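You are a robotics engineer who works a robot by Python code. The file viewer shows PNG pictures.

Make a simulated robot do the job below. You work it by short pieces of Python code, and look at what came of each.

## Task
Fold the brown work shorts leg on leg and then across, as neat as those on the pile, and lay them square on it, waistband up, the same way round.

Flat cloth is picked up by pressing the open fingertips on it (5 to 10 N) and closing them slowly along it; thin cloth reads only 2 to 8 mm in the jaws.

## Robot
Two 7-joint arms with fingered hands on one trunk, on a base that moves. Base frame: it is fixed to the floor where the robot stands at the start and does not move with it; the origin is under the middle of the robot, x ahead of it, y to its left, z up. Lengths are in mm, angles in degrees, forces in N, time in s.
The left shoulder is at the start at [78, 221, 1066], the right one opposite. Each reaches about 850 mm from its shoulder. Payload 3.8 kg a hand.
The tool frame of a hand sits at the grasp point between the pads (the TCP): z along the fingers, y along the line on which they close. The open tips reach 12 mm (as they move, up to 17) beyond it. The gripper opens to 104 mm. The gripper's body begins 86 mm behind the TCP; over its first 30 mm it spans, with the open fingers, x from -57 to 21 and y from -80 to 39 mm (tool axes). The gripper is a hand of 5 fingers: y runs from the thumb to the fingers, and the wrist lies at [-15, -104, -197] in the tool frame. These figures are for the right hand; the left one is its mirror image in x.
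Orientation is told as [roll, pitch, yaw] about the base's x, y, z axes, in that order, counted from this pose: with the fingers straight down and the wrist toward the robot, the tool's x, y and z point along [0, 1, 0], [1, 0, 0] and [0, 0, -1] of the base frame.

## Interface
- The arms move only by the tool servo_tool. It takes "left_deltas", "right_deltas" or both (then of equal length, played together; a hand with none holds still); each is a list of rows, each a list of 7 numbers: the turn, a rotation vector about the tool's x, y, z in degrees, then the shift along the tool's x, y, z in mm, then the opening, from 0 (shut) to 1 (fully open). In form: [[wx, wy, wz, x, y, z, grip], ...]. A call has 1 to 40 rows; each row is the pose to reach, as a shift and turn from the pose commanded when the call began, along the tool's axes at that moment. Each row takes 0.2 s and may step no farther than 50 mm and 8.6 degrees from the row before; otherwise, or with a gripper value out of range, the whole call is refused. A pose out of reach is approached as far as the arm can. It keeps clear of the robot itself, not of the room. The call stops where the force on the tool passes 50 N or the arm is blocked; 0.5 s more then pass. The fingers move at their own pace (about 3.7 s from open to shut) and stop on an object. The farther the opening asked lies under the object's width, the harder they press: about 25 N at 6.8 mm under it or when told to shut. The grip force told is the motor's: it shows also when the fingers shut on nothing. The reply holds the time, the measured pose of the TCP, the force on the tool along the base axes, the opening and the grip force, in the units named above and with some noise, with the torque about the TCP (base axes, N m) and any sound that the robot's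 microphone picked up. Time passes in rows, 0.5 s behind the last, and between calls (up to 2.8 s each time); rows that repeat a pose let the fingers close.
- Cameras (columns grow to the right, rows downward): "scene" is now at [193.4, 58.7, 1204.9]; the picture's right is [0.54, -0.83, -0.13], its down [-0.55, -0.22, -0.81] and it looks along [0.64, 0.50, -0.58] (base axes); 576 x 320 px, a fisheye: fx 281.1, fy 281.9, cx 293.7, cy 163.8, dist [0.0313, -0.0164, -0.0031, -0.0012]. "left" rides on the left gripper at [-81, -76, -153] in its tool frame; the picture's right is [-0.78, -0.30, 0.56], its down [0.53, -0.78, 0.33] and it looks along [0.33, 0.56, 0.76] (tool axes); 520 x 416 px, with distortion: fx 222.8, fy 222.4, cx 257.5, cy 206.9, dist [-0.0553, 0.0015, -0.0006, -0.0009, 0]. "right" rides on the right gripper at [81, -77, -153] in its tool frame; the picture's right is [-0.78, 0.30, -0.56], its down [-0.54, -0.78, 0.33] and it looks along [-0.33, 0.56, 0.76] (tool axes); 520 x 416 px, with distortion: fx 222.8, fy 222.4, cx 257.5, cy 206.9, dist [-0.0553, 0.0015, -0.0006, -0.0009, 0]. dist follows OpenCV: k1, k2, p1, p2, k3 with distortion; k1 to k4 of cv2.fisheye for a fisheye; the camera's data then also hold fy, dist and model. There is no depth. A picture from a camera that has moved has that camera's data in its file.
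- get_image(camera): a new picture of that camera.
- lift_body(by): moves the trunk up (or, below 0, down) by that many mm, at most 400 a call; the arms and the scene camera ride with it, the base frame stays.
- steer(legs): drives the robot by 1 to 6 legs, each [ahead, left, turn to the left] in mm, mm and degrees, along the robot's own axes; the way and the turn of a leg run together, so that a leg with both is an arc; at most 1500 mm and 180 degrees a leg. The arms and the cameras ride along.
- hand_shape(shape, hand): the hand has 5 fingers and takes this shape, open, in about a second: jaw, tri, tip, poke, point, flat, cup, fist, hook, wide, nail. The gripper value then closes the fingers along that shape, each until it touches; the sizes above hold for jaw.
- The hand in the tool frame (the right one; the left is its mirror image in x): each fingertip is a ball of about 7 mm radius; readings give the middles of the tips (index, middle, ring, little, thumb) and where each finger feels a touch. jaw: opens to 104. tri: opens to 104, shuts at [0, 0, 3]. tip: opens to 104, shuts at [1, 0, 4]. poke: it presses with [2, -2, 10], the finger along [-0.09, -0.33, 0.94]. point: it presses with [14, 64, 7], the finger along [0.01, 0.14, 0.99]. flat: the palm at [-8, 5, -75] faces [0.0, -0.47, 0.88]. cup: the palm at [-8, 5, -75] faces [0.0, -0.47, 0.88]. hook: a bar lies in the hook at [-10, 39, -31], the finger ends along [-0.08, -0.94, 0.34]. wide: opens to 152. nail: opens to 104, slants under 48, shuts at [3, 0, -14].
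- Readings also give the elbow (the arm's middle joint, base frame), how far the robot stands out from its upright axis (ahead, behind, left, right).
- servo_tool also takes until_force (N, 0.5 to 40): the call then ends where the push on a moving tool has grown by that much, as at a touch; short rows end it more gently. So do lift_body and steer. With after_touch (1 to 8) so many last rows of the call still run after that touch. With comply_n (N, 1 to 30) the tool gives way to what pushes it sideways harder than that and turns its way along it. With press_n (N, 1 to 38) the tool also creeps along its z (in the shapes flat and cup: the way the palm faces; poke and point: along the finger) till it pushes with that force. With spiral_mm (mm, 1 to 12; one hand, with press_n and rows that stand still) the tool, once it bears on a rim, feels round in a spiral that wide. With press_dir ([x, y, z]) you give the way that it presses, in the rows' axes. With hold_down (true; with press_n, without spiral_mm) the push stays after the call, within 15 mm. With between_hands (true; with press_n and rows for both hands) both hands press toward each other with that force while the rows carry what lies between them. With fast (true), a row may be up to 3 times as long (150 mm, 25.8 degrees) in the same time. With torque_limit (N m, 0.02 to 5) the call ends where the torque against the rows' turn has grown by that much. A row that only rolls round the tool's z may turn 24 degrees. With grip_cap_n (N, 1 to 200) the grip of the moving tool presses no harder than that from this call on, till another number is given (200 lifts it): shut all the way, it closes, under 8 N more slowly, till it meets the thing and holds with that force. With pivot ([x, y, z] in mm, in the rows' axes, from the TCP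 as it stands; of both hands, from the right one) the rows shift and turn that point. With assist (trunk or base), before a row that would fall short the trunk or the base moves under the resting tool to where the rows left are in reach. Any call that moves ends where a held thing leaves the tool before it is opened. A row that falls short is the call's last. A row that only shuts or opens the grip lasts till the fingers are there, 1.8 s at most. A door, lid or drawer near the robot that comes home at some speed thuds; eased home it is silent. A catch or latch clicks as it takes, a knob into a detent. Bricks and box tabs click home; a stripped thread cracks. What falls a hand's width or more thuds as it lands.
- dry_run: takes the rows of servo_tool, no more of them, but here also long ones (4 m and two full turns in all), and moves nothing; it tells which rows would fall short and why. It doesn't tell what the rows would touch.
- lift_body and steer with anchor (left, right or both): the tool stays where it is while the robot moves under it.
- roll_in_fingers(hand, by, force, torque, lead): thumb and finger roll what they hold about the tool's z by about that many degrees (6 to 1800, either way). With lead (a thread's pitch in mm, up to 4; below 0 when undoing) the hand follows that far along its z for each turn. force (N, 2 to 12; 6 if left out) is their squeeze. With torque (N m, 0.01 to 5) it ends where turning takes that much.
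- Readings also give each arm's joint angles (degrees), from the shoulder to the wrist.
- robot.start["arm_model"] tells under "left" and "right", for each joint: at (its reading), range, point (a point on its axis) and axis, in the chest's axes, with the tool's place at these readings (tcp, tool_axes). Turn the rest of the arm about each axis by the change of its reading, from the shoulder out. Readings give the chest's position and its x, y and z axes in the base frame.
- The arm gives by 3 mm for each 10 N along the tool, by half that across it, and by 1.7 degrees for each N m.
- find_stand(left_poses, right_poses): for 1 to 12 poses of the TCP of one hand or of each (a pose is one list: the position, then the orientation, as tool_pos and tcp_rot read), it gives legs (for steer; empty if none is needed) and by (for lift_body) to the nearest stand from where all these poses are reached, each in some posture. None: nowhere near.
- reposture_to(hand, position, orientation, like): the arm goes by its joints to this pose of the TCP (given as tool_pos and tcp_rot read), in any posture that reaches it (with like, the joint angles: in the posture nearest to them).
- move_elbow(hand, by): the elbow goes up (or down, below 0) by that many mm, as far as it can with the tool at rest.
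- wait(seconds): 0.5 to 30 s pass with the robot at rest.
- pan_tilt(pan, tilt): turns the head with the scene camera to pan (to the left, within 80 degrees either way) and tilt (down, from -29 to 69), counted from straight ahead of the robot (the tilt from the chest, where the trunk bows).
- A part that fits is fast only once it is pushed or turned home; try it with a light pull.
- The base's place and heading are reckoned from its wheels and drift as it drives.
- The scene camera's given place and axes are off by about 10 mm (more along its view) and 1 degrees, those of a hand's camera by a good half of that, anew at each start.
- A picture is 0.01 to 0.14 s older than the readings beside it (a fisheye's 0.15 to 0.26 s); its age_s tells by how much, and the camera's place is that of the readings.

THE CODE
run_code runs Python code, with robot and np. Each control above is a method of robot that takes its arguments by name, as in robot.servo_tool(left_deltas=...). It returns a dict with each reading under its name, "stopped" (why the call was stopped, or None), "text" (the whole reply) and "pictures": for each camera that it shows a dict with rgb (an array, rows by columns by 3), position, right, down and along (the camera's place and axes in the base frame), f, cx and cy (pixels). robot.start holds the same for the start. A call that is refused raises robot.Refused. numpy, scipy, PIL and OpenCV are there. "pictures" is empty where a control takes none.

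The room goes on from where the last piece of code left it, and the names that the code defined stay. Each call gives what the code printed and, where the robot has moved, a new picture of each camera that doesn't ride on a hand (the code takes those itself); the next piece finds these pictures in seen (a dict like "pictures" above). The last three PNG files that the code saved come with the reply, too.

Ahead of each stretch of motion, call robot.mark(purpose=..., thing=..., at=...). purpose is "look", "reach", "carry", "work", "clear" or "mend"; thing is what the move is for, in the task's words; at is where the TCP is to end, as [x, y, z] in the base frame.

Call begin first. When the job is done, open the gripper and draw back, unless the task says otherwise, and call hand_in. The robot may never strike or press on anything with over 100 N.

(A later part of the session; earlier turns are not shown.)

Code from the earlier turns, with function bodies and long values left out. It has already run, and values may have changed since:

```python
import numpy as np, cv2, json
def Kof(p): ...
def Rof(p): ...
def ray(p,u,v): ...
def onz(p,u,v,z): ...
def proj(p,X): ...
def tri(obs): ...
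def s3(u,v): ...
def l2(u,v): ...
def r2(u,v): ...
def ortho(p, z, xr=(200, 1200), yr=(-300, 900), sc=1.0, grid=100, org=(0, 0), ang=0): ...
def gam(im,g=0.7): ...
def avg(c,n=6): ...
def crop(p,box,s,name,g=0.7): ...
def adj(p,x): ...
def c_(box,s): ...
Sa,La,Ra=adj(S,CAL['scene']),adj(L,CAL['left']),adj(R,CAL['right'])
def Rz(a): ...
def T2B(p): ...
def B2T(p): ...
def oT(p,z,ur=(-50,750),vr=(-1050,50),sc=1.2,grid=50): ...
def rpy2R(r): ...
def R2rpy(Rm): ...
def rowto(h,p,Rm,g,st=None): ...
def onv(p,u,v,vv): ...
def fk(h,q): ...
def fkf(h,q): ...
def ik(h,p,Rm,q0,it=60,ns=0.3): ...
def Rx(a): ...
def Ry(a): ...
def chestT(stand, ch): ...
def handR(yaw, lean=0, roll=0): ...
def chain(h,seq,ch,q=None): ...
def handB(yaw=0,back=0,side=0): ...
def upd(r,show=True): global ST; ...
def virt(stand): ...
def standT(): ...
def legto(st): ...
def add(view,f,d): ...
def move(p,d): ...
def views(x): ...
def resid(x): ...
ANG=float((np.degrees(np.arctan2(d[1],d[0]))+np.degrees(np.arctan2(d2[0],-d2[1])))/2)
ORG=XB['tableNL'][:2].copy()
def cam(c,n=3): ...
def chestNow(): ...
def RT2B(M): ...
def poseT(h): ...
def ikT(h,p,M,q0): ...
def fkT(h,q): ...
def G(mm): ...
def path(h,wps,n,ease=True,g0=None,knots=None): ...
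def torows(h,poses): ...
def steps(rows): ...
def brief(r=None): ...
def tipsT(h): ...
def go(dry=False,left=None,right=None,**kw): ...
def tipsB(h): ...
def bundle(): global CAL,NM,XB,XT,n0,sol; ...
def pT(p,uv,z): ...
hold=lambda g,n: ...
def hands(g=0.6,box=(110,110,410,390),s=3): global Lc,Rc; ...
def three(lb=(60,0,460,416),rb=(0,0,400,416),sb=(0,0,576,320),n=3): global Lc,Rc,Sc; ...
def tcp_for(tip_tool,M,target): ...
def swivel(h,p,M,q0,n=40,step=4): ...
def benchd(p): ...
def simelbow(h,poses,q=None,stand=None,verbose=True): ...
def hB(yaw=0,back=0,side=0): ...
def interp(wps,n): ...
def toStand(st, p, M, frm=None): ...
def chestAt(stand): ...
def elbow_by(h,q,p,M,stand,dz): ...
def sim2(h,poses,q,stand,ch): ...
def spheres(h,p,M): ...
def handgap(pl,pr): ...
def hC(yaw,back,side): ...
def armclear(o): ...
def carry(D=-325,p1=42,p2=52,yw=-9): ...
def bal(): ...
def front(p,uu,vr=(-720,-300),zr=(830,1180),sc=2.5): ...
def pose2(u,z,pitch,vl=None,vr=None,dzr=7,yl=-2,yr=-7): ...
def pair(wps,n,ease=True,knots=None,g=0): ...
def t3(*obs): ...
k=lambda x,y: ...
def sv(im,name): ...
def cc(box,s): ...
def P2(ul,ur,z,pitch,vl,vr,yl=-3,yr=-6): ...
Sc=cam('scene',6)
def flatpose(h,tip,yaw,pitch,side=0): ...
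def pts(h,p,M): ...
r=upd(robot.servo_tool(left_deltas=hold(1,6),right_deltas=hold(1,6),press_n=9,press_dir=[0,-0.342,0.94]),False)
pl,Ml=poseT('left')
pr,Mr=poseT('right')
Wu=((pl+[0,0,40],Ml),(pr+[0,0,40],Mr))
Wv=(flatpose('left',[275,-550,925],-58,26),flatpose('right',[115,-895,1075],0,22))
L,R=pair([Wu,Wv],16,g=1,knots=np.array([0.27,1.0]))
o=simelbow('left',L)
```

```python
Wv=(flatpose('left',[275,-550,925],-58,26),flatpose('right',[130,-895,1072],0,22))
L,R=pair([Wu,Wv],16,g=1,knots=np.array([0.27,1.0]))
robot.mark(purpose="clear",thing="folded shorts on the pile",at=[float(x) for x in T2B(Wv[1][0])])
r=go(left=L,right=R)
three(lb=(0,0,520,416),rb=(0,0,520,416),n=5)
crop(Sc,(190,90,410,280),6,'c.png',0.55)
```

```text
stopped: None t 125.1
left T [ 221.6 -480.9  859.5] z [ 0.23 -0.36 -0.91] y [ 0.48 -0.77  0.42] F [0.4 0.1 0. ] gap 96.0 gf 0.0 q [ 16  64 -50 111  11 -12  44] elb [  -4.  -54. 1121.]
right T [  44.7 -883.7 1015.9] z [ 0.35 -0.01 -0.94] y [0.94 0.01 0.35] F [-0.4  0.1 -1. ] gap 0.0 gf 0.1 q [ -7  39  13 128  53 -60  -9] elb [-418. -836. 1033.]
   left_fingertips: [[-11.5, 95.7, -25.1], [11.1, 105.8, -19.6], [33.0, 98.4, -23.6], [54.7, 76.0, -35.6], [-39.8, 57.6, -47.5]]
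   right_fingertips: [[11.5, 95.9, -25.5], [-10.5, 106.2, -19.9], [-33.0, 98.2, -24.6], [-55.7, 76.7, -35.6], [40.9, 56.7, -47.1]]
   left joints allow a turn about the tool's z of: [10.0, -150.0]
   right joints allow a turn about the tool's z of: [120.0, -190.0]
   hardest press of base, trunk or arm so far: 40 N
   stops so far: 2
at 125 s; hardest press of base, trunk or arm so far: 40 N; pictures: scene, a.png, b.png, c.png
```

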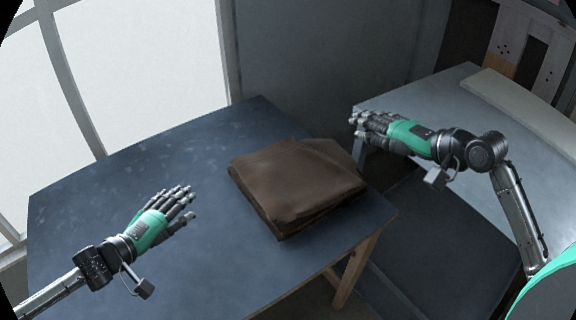

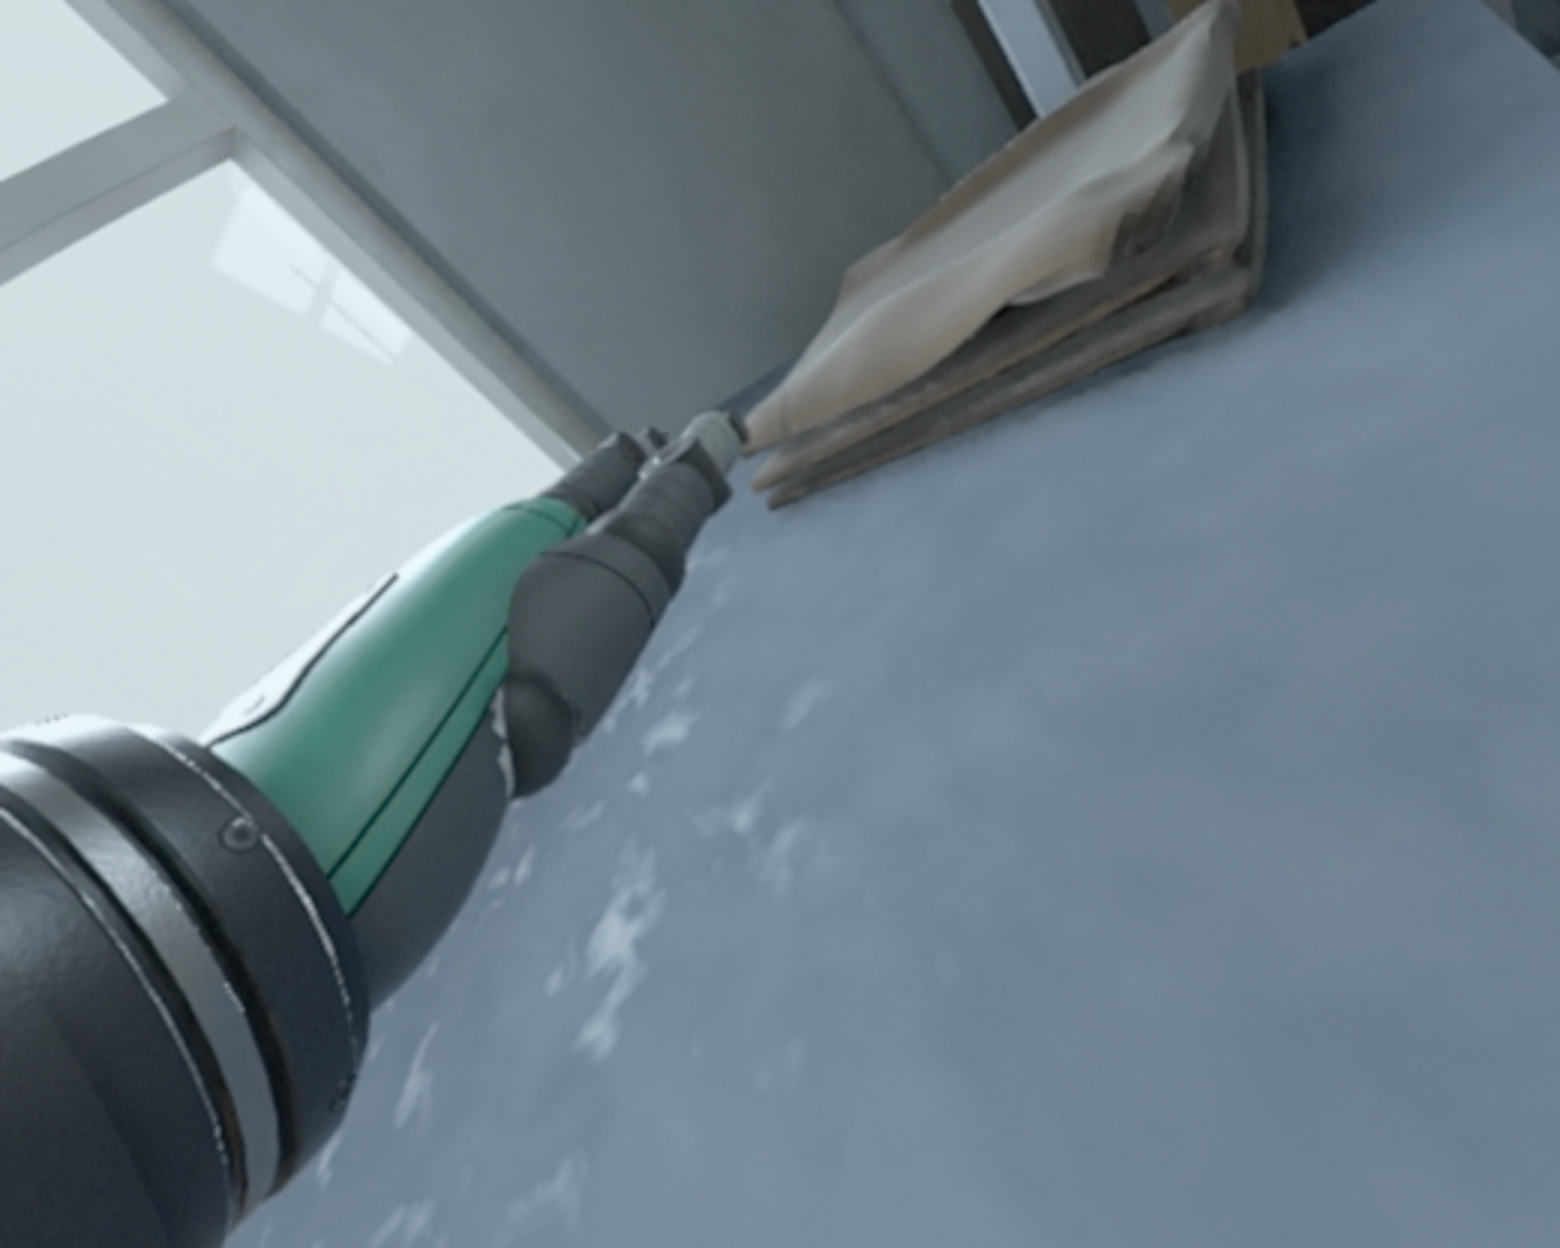

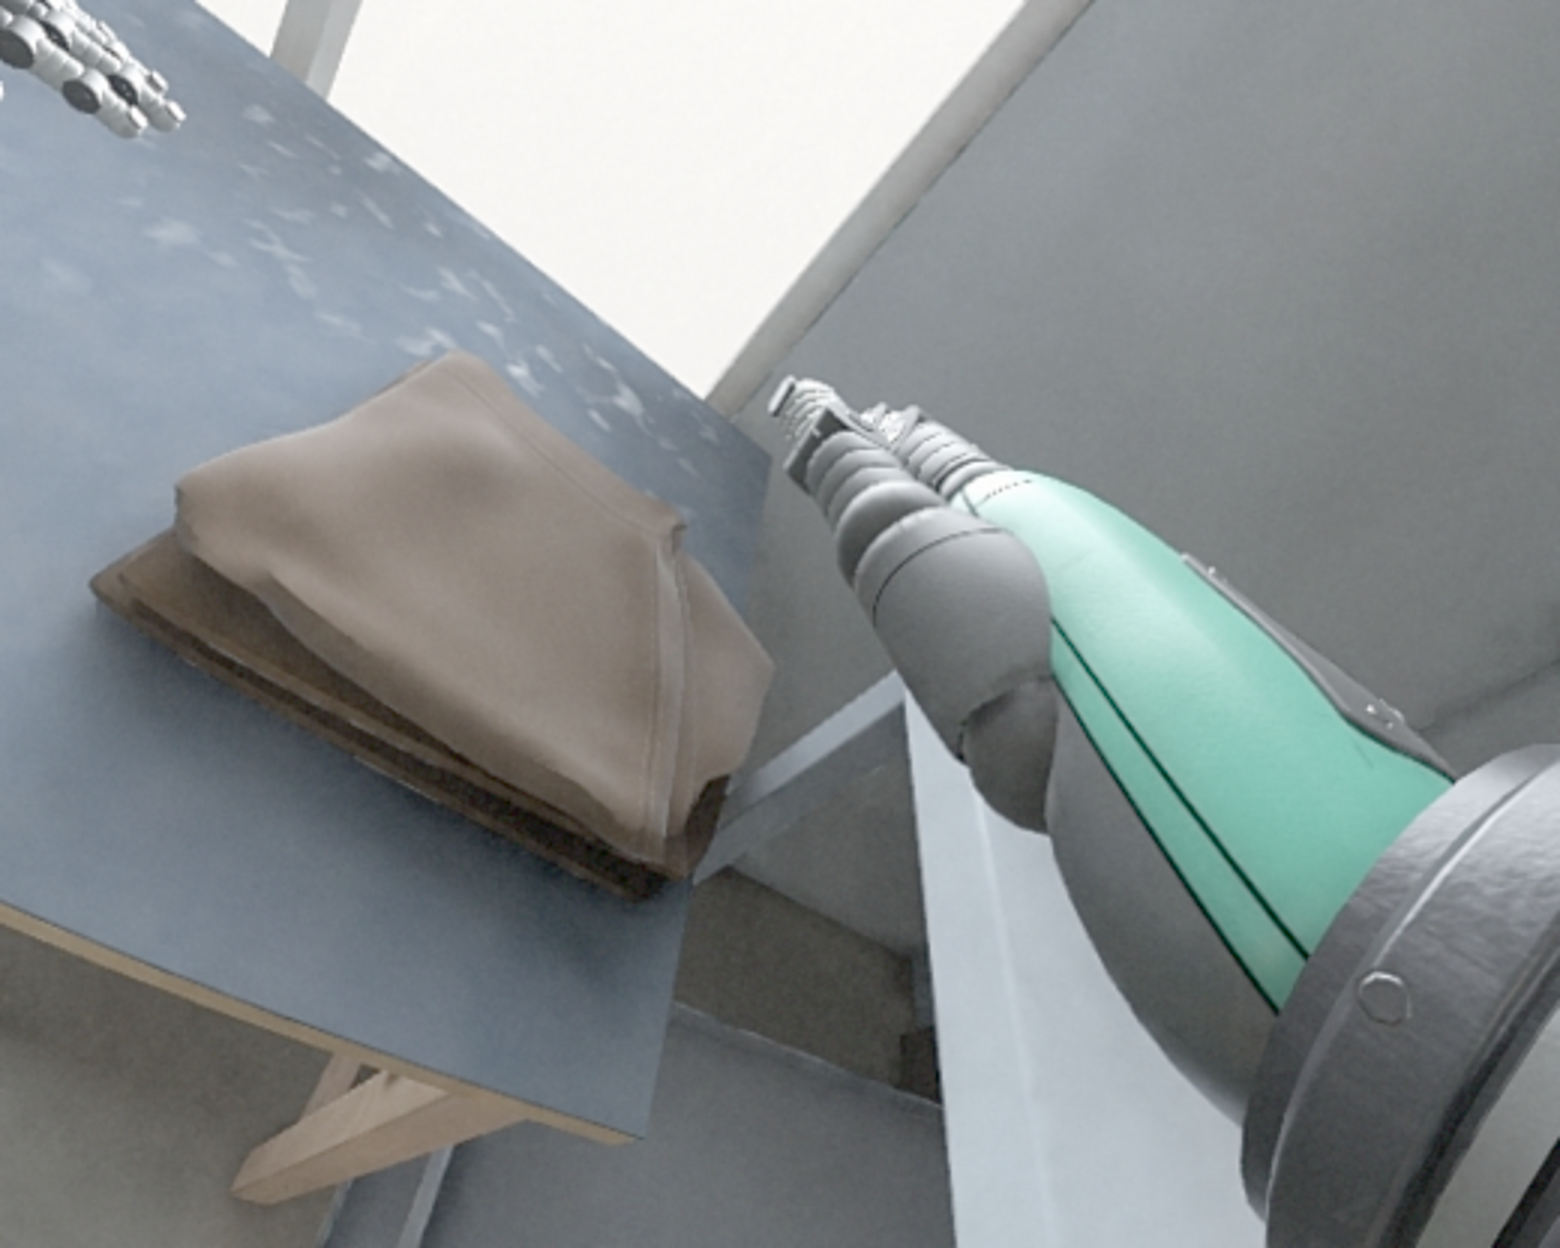

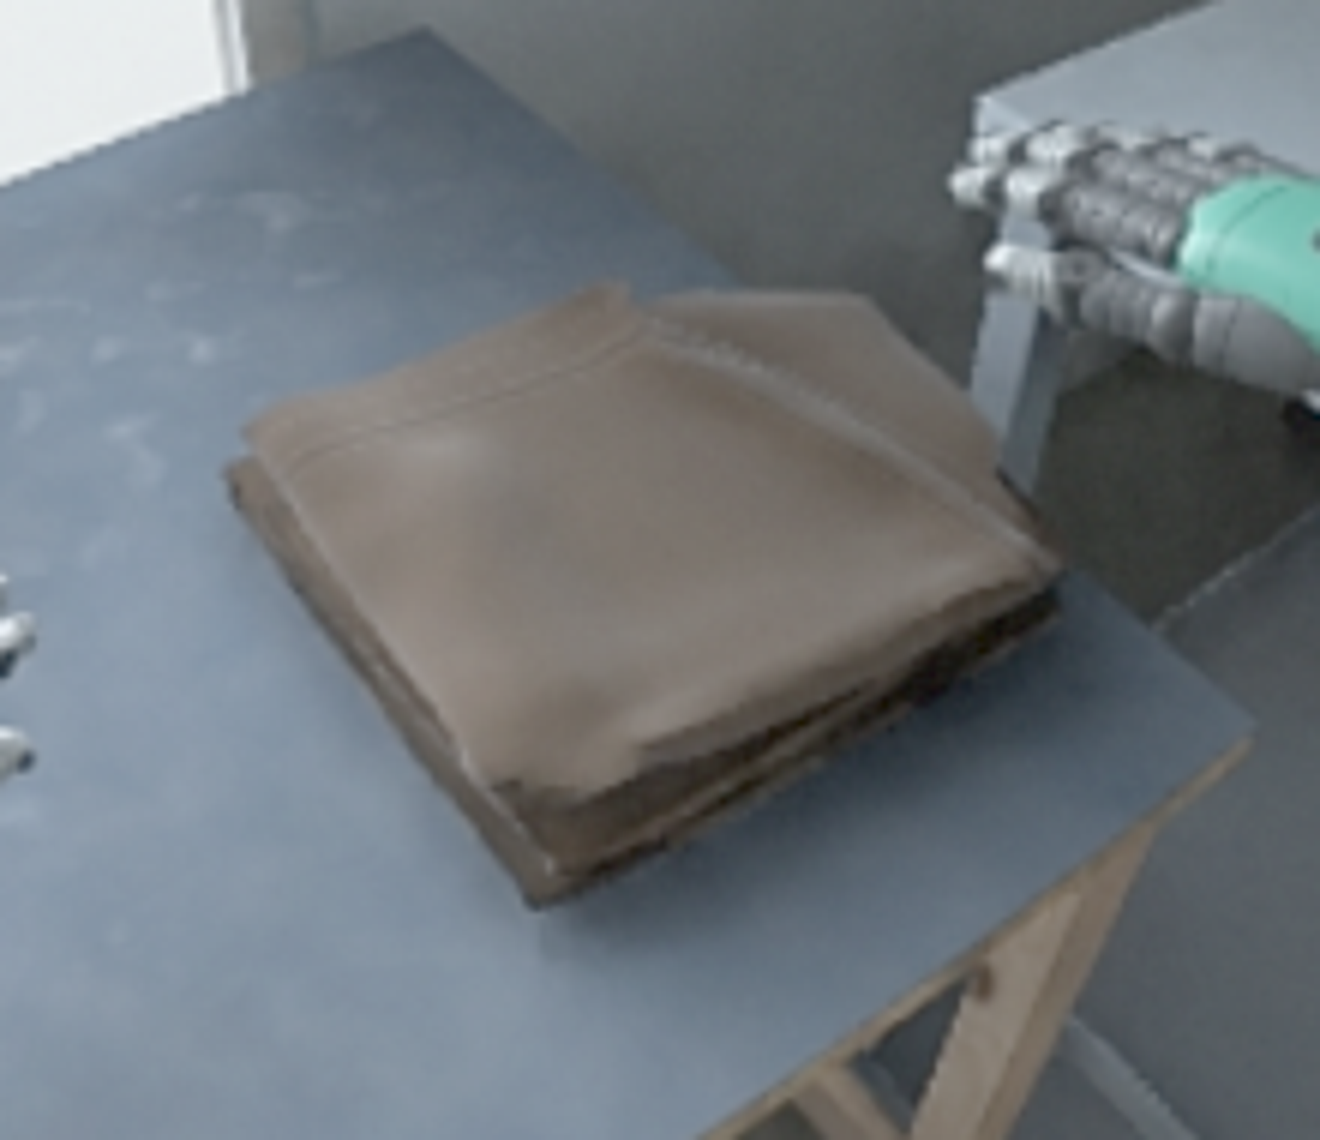

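```python
Lc=cam('left',6);Rc=cam('right',6);Sc=cam('scene',6)
crop(Rc,(180,150,280,310),8,'b.png',0.5)
crop(Lc,(235,0,435,180),7,'a.png',0.55)
sb=cc((190,90),6)
print('hem corner',t3((Sc,sb(866,297)),(Rc,k(773,666))))
print('hem/hip junction',t3((Sc,sb(660,297)),(Rc,k(688,556))))
print('waist R',t3((Sc,sb(622,286)),(Rc,k(684,522)),(Lc,k(848,270))))
print('waist L',t3((Sc,sb(243,432)),(Rc,k(445,354)),(Lc,k(745,450))))
print('leg kink',t3((Sc,sb(1000,475)),(Rc,k(728,775))))
print('near right',t3((Sc,sb(1055,572)),(Rc,k(660,865))))
print('kink',t3((Sc,sb(636,750)),(Rc,k(270,578)),(Lc,k(1190,145))))
print('near left',t3((Sc,sb(488,785)),(Rc,k(176,490)),(Lc,k(1100,275))))
print('pile NL',t3((Sc,sb(550,868)),(Rc,k(122,578)),(Lc,k(1222,255))))
print('pile FL',t3((Sc,sb(224,470)),(Lc,k(753,488))))
a=oT(Sc,860,ur=(60,420),vr=(-1030,-640),sc=2.2);b=oT(Rc,860,ur=(60,420),vr=(-1030,-640),sc=2.2)
sv(np.hstack([a,b]),'c.png')
```

```text
hem corner (array([ 281., -991.,  862.]), array([2.1, 2.1]))
hem/hip junction (array([ 339., -905.,  861.]), array([1.1, 1.1]))
waist R (array([ 349., -888.,  872.]), array([3.9, 4.8, 1.2]))
waist L (array([ 368., -694.,  859.]), array([2.5, 3.6, 5.2]))
leg kink (array([ 150., -954.,  875.]), array([8.2, 8.2]))
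near right (array([ 101., -943.,  854.]), array([2.3, 2.3]))
kink (array([ 117., -733.,  872.]), array([1.9, 8.2, 9.4]))
near left (array([ 146., -681.,  860.]), array([2.2, 5. , 3.7]))
pile NL (array([ 110., -687.,  842.]), array([0.5, 3.8, 3.6]))
pile FL (array([ 371., -681.,  838.]), array([2.8, 2.8]))
at 125 s; hardest press of base, trunk or arm so far: 40 N; pictures: b.png, a.png, c.png
```

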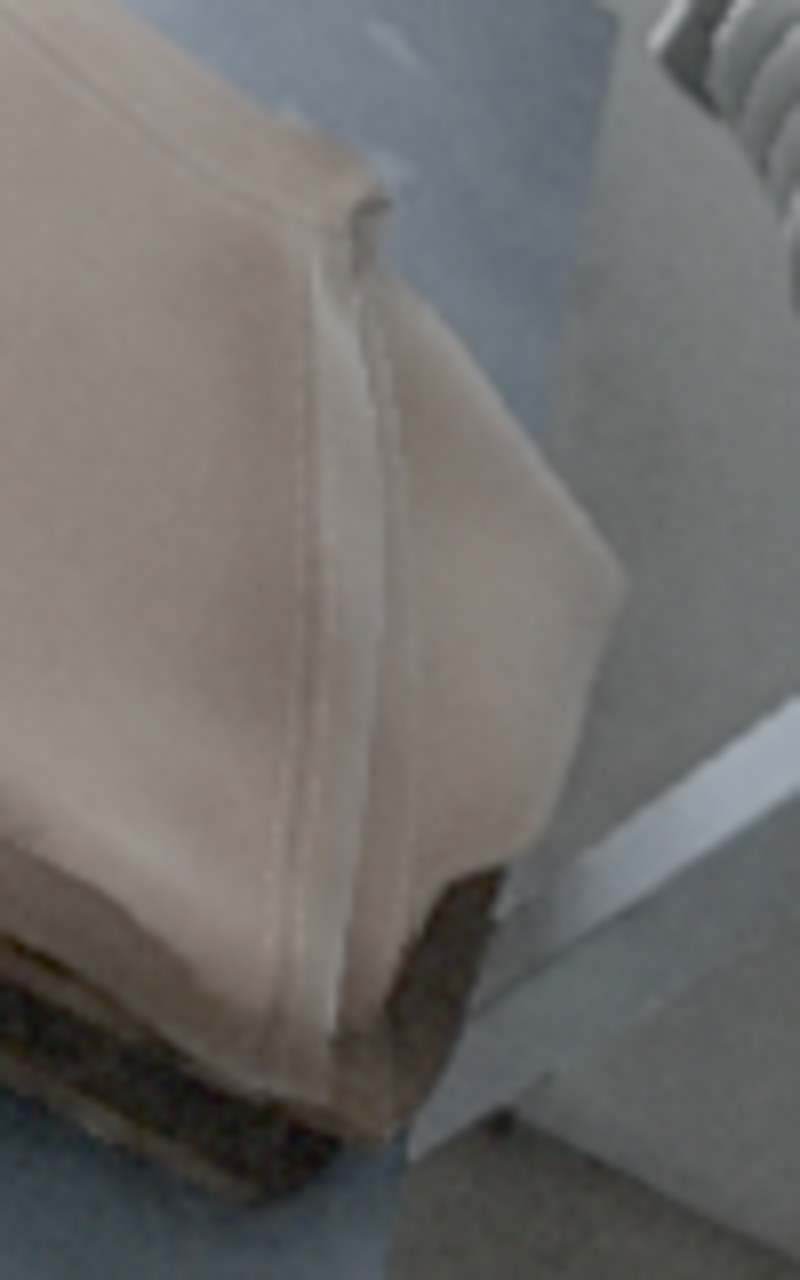

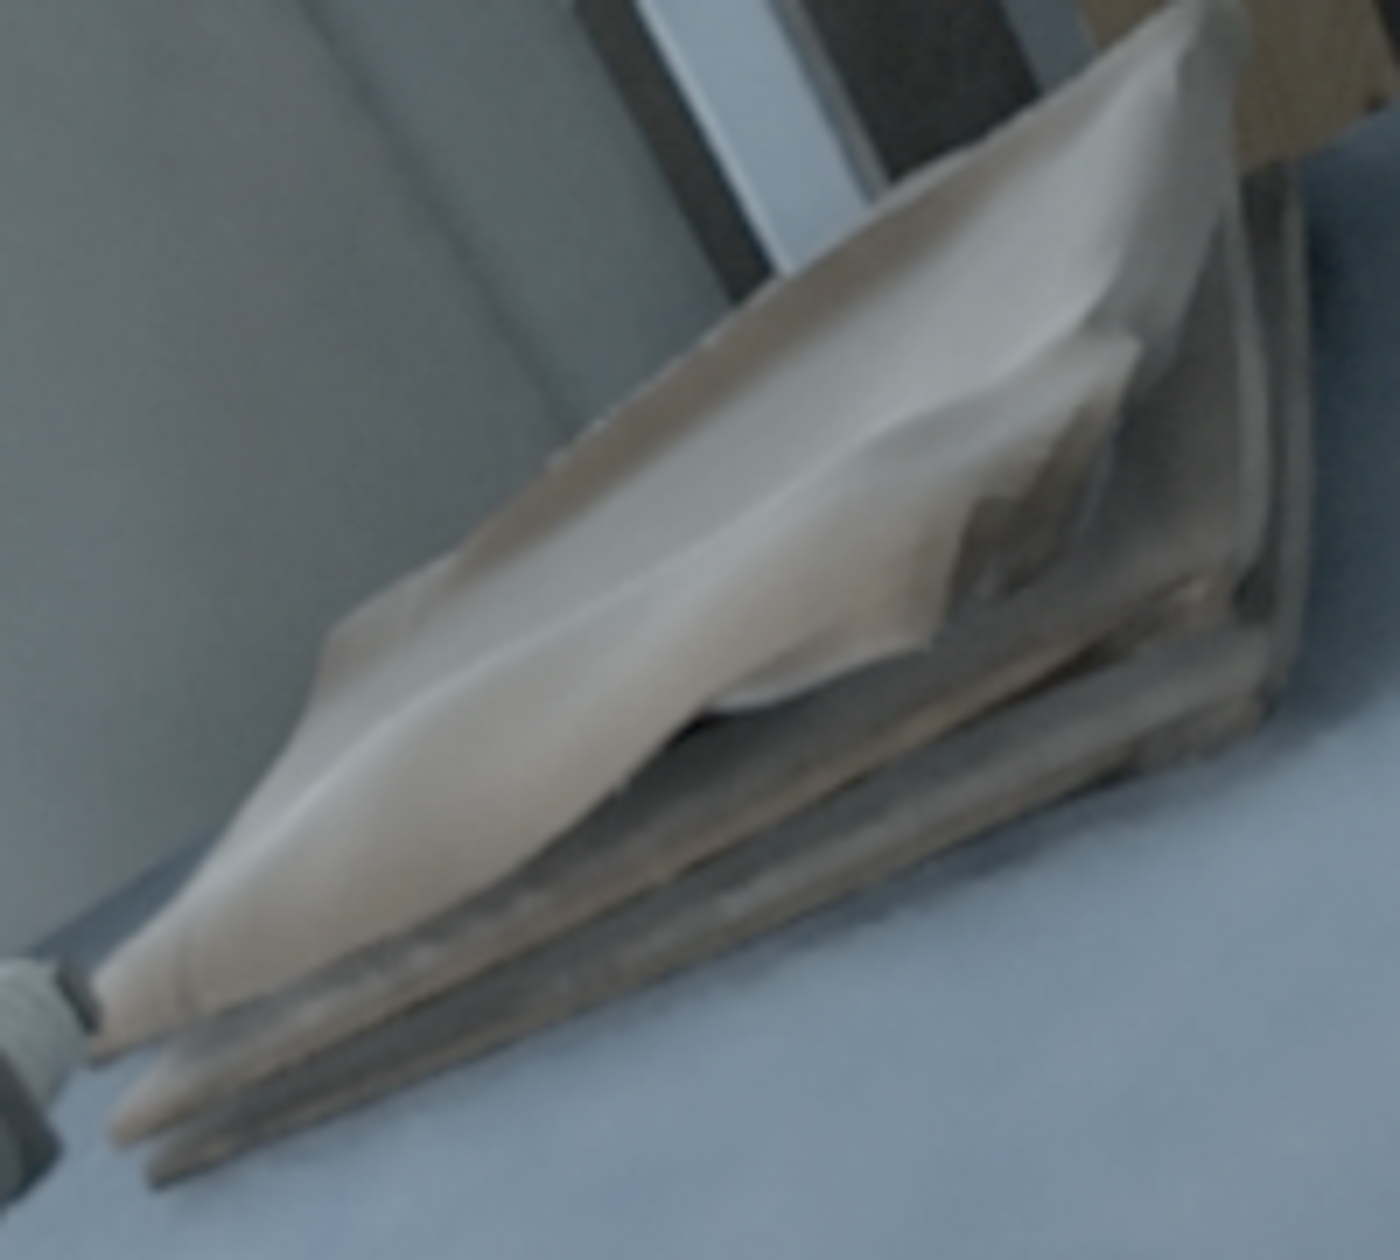

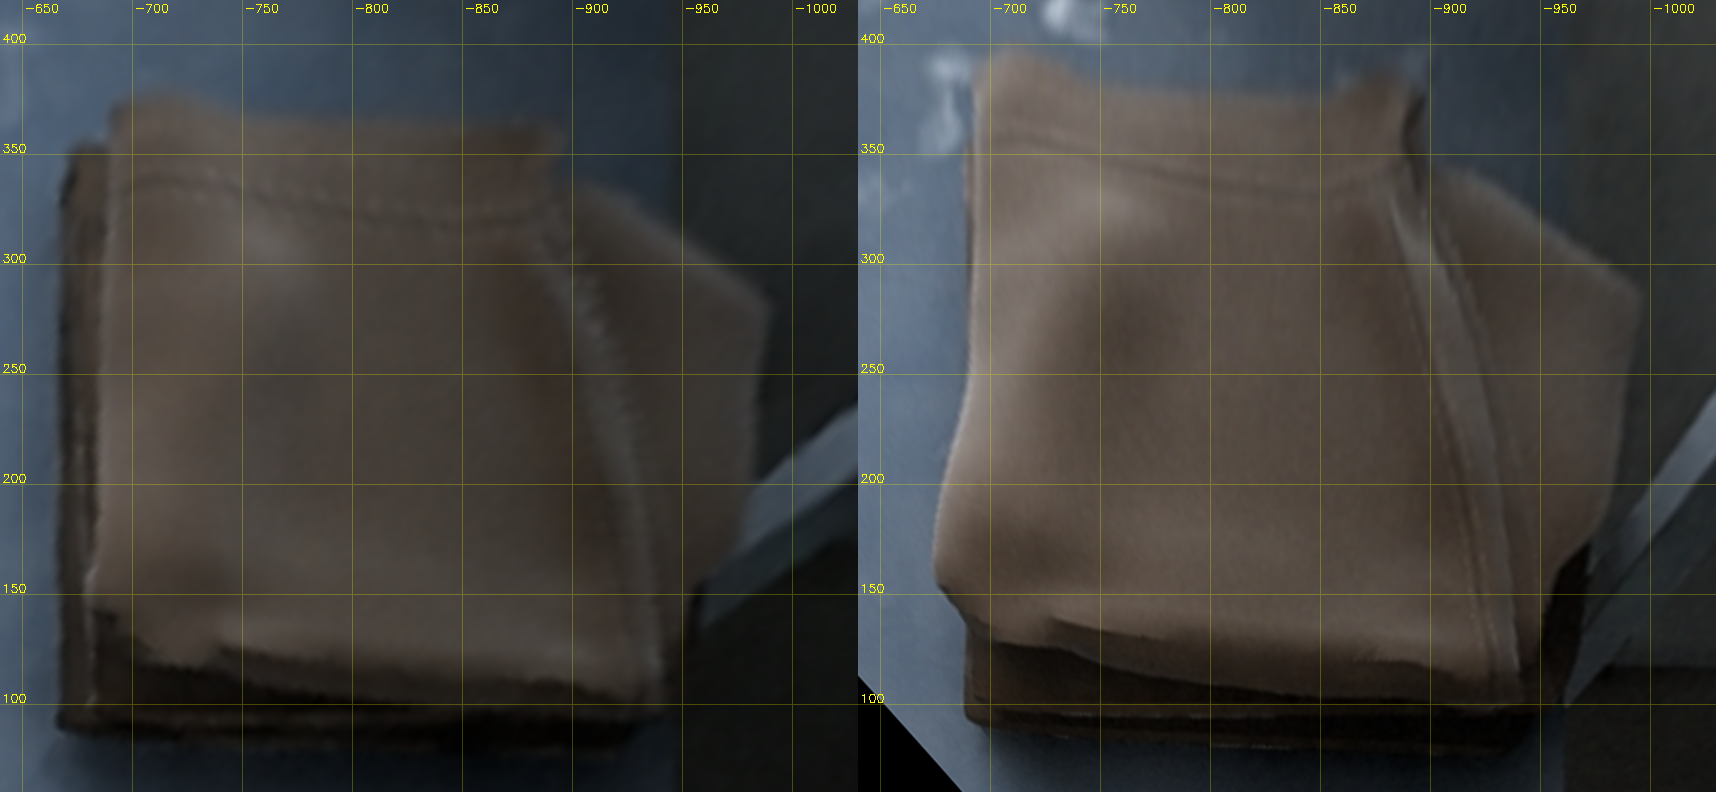

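```python
for nm,q,z in(('top hem L',k(920,455),840),('top hem R',k(962,432),840),('low hem R',k(995,435),823),('waist R',k(850,428),845),('near R',k(1102,548),840)):
    print(nm,pT(Sc,q,z).round(),pT(Sc,q,z-6).round())
print(Sc.keys())
a=oT(Sa,838,ur=(60,420),vr=(-1030,-640),sc=2.2);b=oT(Sc,838,ur=(60,420),vr=(-1030,-640),sc=2.2)
sv(np.hstack([a,b]),'c.png')
crop(Sc,(280,125,375,195),14,'b.png',0.5)
```

```text
top hem L [ 301. -902.  840.] [ 306. -907.  834.]
top hem R [ 304. -959.  840.] [ 310. -963.  834.]
low hem R [ 296. -998.  823.] [  301. -1003.   817.]
waist R [ 368. -866.  845.] [ 374. -870.  839.]
near R [ 110. -962.  840.] [ 113. -967.  834.]
dict_keys(['position', 'right', 'down', 'along', 'f', 'cx', 'cy', 'fy', 'dist', 'model', 'age_s', 'rgb', 't'])
at 125 s; hardest press of base, trunk or arm so far: 40 N; pictures: c.png, b.png
```

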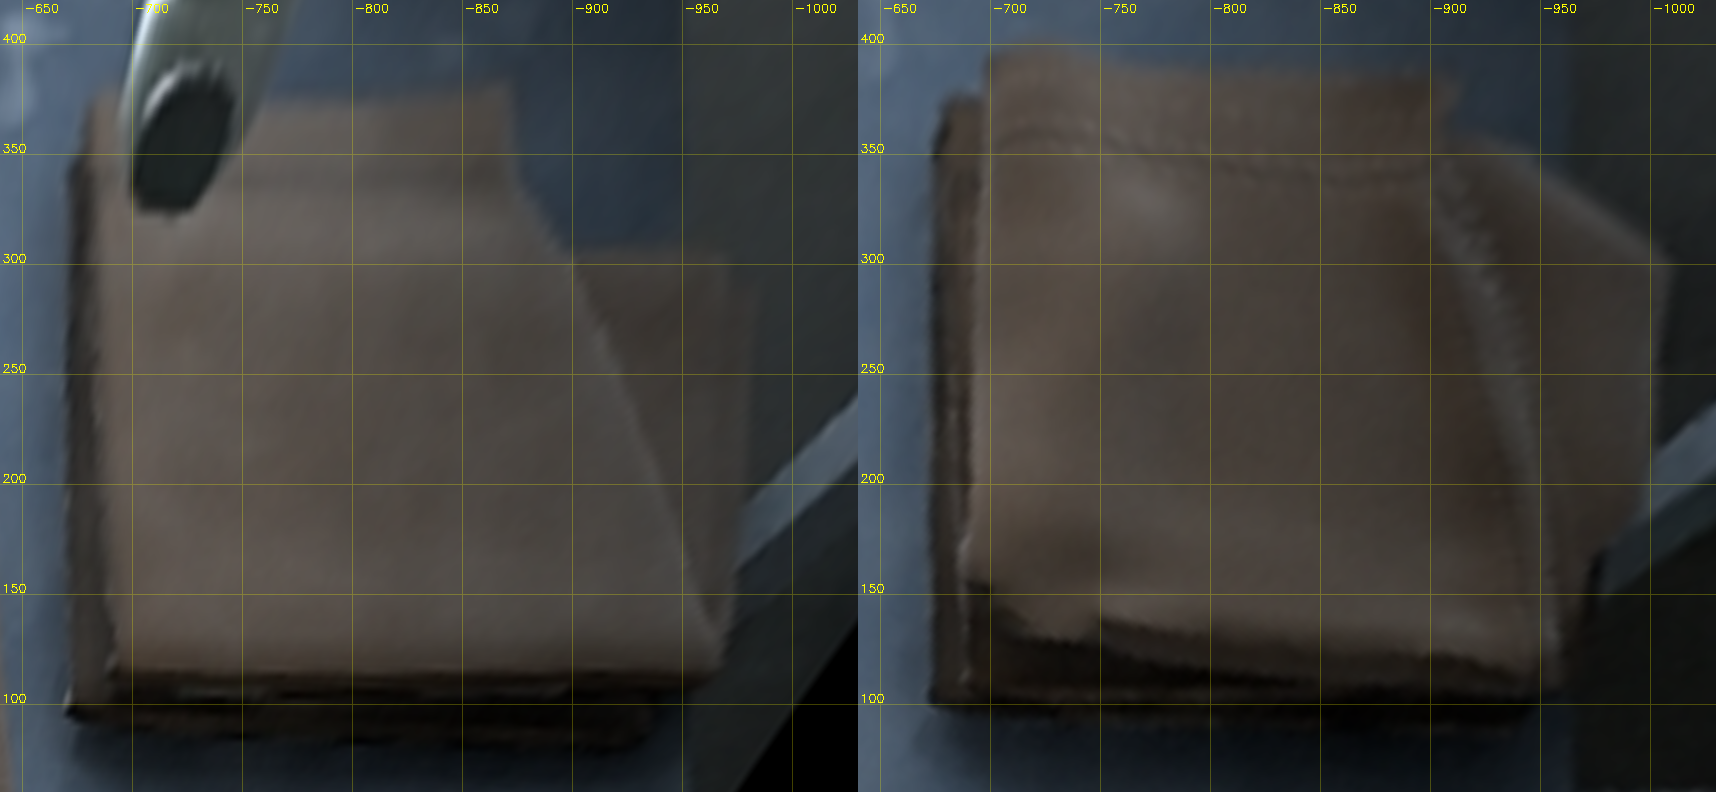

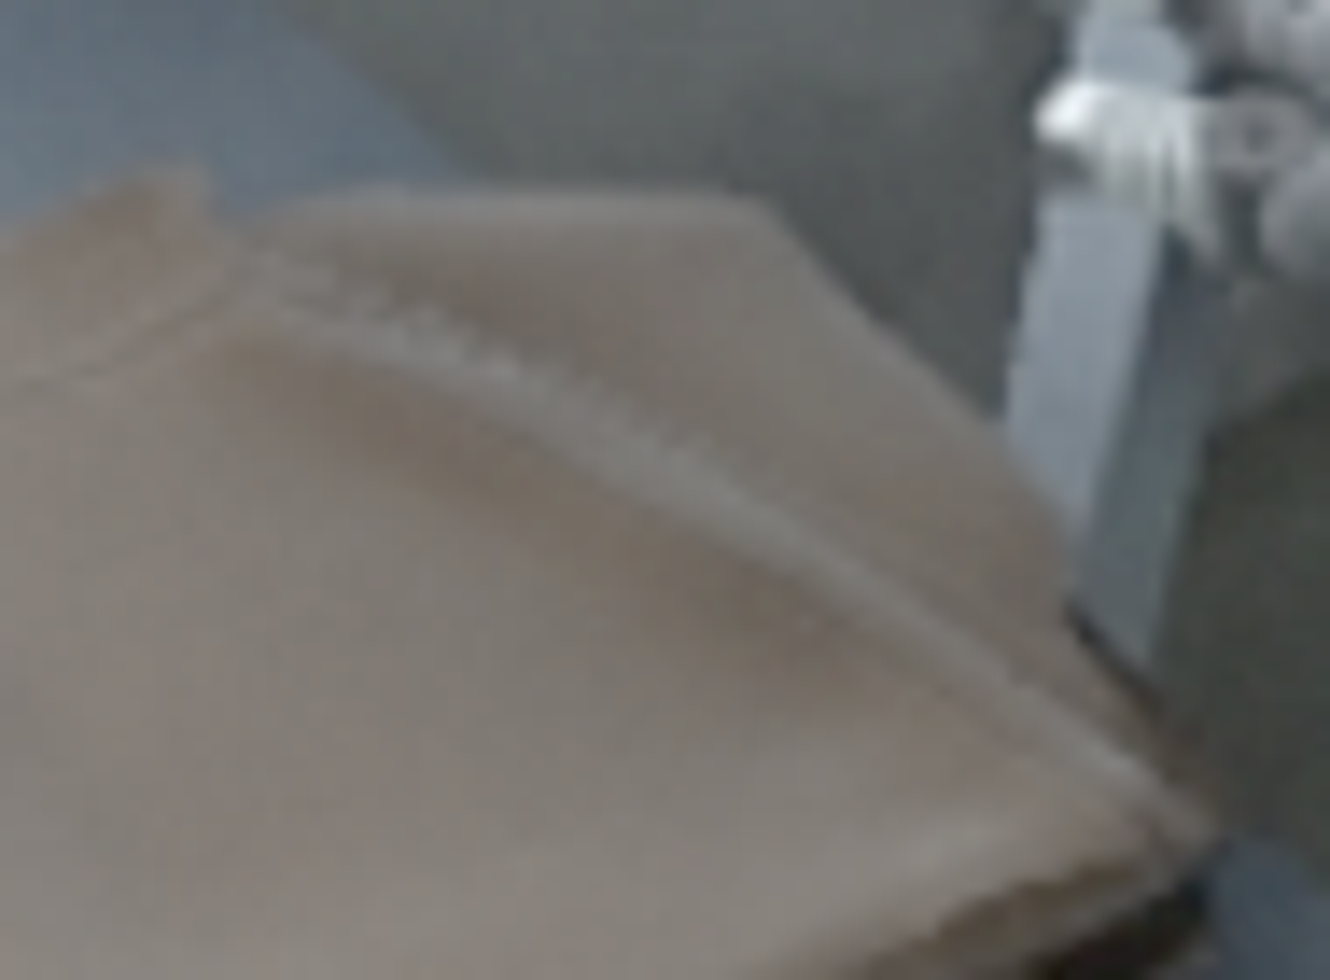

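```python
def side(p,vv,ur=(70,400),zr=(805,915),sc=4):
    us=np.arange(ur[1],ur[0],-1/sc);zs=np.arange(zr[1],zr[0],-1/sc);U,Z=np.meshgrid(us,zs)
    W=(Rz(ANG)@np.stack([U.ravel(),np.full(U.size,vv),Z.ravel()])).T+np.r_[ORG,0]
    uv=proj(p,W).astype(np.float32);im=np.ascontiguousarray(gam(cv2.remap(p['rgb'],uv[:,0].reshape(U.shape),uv[:,1].reshape(U.shape),cv2.INTER_CUBIC),0.55))
    for z in range(820,zr[1],20): cv2.line(im,(0,int((zr[1]-z)*sc)),(im.shape[1],int((zr[1]-z)*sc)),(255,0,0));cv2.putText(im,str(z),(2,int((zr[1]-z)*sc)-2),0,.45,(255,0,0))
    for u in range(100,ur[1],50): cv2.line(im,(int((ur[1]-u)*sc),0),(int((ur[1]-u)*sc),20),(255,0,0));cv2.putText(im,str(u),(int((ur[1]-u)*sc)-15,35),0,.45,(255,0,0))
    return im
sv(np.vstack([side(Lc,-685),side(Lc,-725),side(Lc,-905)]),'a.png')
```

```text
at 125 s; hardest press of base, trunk or arm so far: 40 N; pictures: a.png
```

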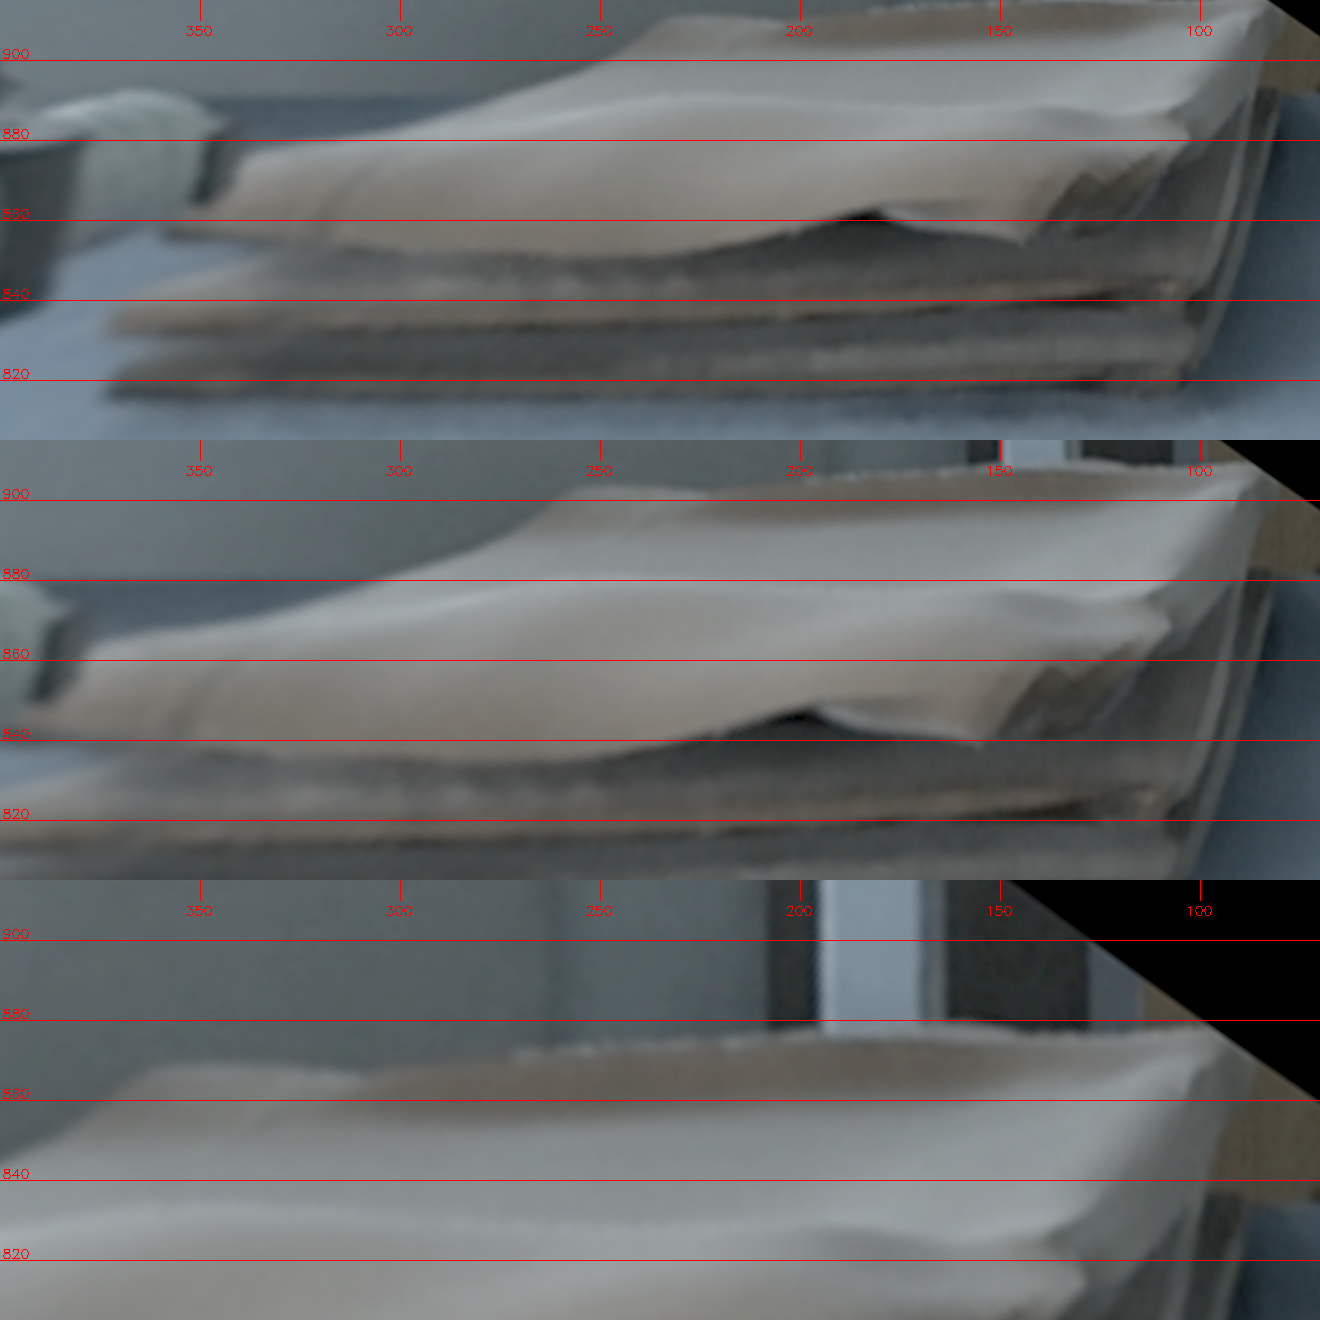

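```python
for h,tip,yaw in(('left',[300,-738,884],-14),('right',[300,-728,891],2)):
    dn=flatpose(h,tip,yaw,29);ov=(dn[0]+[-8,8 if h=='left' else -8,38],dn[1])
    P_=path(h,[(ov[0],ov[1],1),(dn[0],dn[1],1)],14,g0=1,knots=np.array([0.75,1.0]))
    o=simelbow(h,P_);print([round(armclear(x)) for x in o])
    oth='right' if h=='left' else 'left';po=[(*poseT(oth),1)]*14
    print(handgap(P_,po) if h=='left' else handgap(po,P_))
    for i in (3,6,9,11,13): print(pts(h,*P_[i][:2]))
    go(True,**{h:P_})
    globals()['PP'+h]=P_
```

```text
left [ 15  59 -48 111   8 -17  44] err 0.0 0.0 elb [  -9.  -68. 1098.] wr [ 130. -348.  993.] bench 943 657
  left [ 13  43 -44 110  -2 -30  45] err 0.0 0.0 elb [ -25. -119. 1040.] wr [ 106. -417.  991.] bench 887 588
  left [ 13  24 -44 104 -18 -42  48] err 0.0 0.0 elb [ -50. -198.  993.] wr [  79. -501.  988.] bench 807 504
  left [ 14   8 -44  93 -36 -50  56] err 0.0 0.0 elb [ -76. -279.  977.] wr [  54. -582.  983.] bench 726 423
  left [ 18  -3 -46  81 -49 -58  68] err 0.0 0.0 elb [ -82. -336.  984.] wr [  36. -643.  978.] bench 669 362
  left [ 21  -6 -48  74 -52 -61  74] err 0.0 0.0 elb [ -78. -356.  992.] wr [  32. -665.  968.] bench 649 340
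  left [ 22  -7 -49  68 -53 -59  79] err 0.0 0.0 elb [ -73. -362.  996.] wr [  37. -669.  946.] bench 643 336
  left [ 23  -7 -49  66 -54 -58  81] err 0.0 0.0 elb [ -71. -364.  997.] wr [  39. -669.  937.] bench 641 336
  min bench elbow/wrist 641 336 max err 0.0
[595, 563, 526, 484, 442, 400, 361, 327, 300, 281, 278, 276, 274, 274]
[378, 345, 308, 269, 232, 201, 169, 138, 116, 103, 104, 109, 115, 120]
{'mid': [281, -646, 920], 'thumb': [201, -647, 924], 'heel': [165, -538, 929], 'cam': [58, -558, 961]}
{'mid': [288, -714, 921], 'thumb': [211, -735, 923], 'heel': [147, -640, 925], 'cam': [48, -688, 956]}
{'mid': [291, -731, 918], 'thumb': [222, -771, 920], 'heel': [136, -695, 919], 'cam': [52, -766, 950]}
{'mid': [295, -737, 900], 'thumb': [226, -777, 901], 'heel': [140, -701, 901], 'cam': [56, -772, 931]}
{'mid': [299, -738, 881], 'thumb': [230, -778, 882], 'heel': [144, -702, 882], 'cam': [60, -773, 912]}
{'left_deltas': (np.float64(33.0), np.float64(5.4))}
every row is in reach
left fingertips at the last pose, as now bent (base frame): [[821.0, 33.0, 884.0], [829.0, 58.0, 883.0], [816.0, 78.0, 884.0], [788.0, 96.0, 884.0], [781.0, -1.0, 884.0]]
  right [ -5  37   8 127  49 -58  -7] err 0.0 0.0 elb [-409. -832. 1027.] wr [-109. -884. 1152.] bench 177 200
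  right [  0  32  -3 123  39 -55  -5] err 0.0 0.0 elb [-381. -814. 1009.] wr [ -73. -849. 1121.] bench 191 202
  right [  4  24 -12 116  29 -50  -4] err 0.0 0.0 elb [-348. -785.  990.] wr [ -33. -808. 1081.] bench 220 215
  right [  7  17 -18 107  22 -42  -4] err 0.0 0.0 elb [-323. -757.  980.] wr [ 1.000e+00 -7.740e+02  1.039e+03] bench 248 235
  right [  8  13 -21  99  19 -34  -5] err 0.0 0.0 elb [-308. -740.  976.] wr [  20. -754. 1000.] bench 265 251
  right [  8  11 -23  93  19 -29  -6] err 0.0 0.0 elb [-302. -733.  975.] wr [  27. -746.  971.] bench 272 259
  right [  9  11 -24  89  19 -25  -7] err 0.0 0.0 elb [-298. -730.  975.] wr [  31. -742.  953.] bench 275 263
  right [  9  10 -24  88  19 -24  -7] err 0.0 0.0 elb [-297. -730.  975.] wr [  31. -742.  948.] bench 275 263
  min bench elbow/wrist 177 200 max err 0.0
[89, 94, 103, 116, 132, 147, 160, 170, 177, 181, 184, 186, 187, 187]
[379, 354, 325, 295, 266, 239, 216, 199, 188, 182, 178, 175, 172, 171]
{'mid': [209, -821, 1019], 'thumb': [152, -766, 1025], 'heel': [51, -820, 1035], 'cam': [-11, -732, 1071]}
{'mid': [267, -764, 970], 'thumb': [208, -709, 974], 'heel': [108, -765, 978], 'cam': [43, -677, 1012]}
{'mid': [293, -735, 927], 'thumb': [233, -682, 928], 'heel': [134, -738, 928], 'cam': [66, -652, 958]}
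{'mid': [298, -730, 905], 'thumb': [239, -676, 906], 'heel': [140, -732, 906], 'cam': [72, -646, 936]}
{'mid': [300, -728, 891], 'thumb': [241, -674, 892], 'heel': [141, -731, 892], 'cam': [73, -644, 922]}
{'right_deltas': (np.float64(35.0), np.float64(1.0))}
every row is in reach
right fingertips at the last pose, as now bent (base frame): [[807.0, 85.0, 895.0], [826.0, 70.0, 895.0], [828.0, 45.0, 894.0], [814.0, 15.0, 894.0], [754.0, 93.0, 895.0]]
at 125 s; hardest press of base, trunk or arm so far: 40 N; pictures: scene
```

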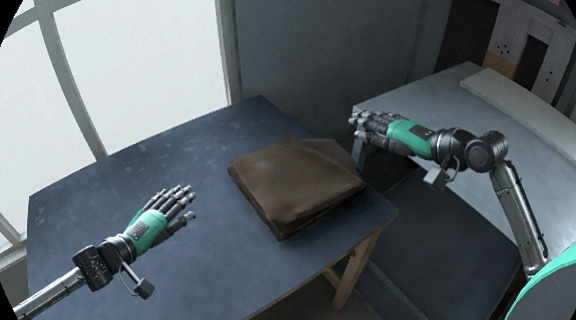

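```python
dn=flatpose('right',[288,-724,874],2,28);ov=(dn[0]+[-4,-8,50],dn[1])
P_=path('right',[(ov[0],ov[1],1),(dn[0],dn[1],1)],14,g0=1,knots=np.array([0.72,1.0]))
robot.mark(purpose="work",thing="pat the left side of the folded shorts flat",at=[float(x) for x in T2B(dn[0])])
r=go(right=P_)
if r['stopped'] is None:
    r=upd(robot.servo_tool(right_deltas=hold(1,7),press_n=12,press_dir=[0,-0.469,0.883]),False);brief(r)
print(tipsT('right').round())
Lc=cam('left',4);Sc=cam('scene',3)
crop(Lc,(235,0,520,200),5,'a.png',0.55);crop(Sc,(190,90,410,280),6,'c.png',0.55)
```

```text
stopped: None t 128.4
left T [ 221.5 -481.   859.4] z [ 0.23 -0.36 -0.91] y [ 0.48 -0.77  0.42] F [0.3 0.1 0.1] gap 96.0 gf 0.2 q [ 17  64 -50 111  11 -12  44] elb [  -5.  -54. 1120.]
right T [ 203.7 -715.6  812.4] z [ 0.47  0.02 -0.88] y [0.88 0.03 0.47] F [-0.7 -0.1  1.4] gap 0.0 gf 0.0 q [  8  12 -26  89  16 -24  -3] elb [-307. -736.  974.]
   left_fingertips: [[-11.5, 95.7, -25.1], [11.1, 105.8, -19.6], [33.0, 98.4, -23.6], [54.7, 76.0, -35.6], [-39.8, 57.6, -47.5]]
   right_fingertips: [[11.5, 95.9, -25.5], [-10.5, 106.2, -19.9], [-33.0, 99.0, -25.3], [-55.7, 76.7, -35.6], [40.7, 56.5, -46.5]]
   right joints allow a turn about the tool's z of: [10.0, -30.0]
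   hardest press of base, trunk or arm so far: 40 N
   stops so far: 2
stopped: None t 130.6
left T [ 221.  -480.7  859.6] z [ 0.23 -0.36 -0.91] y [ 0.48 -0.77  0.42] F [0.4 0.  0. ] gap 96.0 gf 0.0 q [ 17  64 -50 111  11 -12  44] elb [  -5.  -54. 1120.]
right T [ 205.2 -715.6  807.8] z [ 0.48  0.02 -0.88] y [0.88 0.03 0.48] F [ 0.2 -0.2 11.5] gap 0.0 gf 0.0 q [  8  12 -26  88  16 -22  -3] elb [-306. -736.  975.]
   left_mean force: [0.31, 0.19, 0.08]
   left_fingertips: [[-11.5, 95.7, -25.1], [11.1, 105.8, -19.6], [33.0, 98.4, -23.6], [54.7, 76.0, -35.6], [-39.8, 57.6, -47.5]]
   right_mean force: [-0.3, -0.12, 8.23]
   right_fingertips: [[11.5, 95.9, -25.5], [-10.5, 106.2, -19.9], [-32.8, 97.9, -24.1], [-54.5, 75.2, -37.0], [40.7, 56.5, -46.5]]
   right joints allow a turn about the tool's z of: [10.0, -30.0]
   hardest press of base, trunk or arm so far: 40 N
   stops so far: 2
[[ 277. -702.  876.]
 [ 289. -723.  876.]
 [ 281. -746.  876.]
 [ 255. -769.  876.]
 [ 231. -674.  876.]]
at 131 s; hardest press of base, trunk or arm so far: 40 N; pictures: scene, a.png, c.png
```

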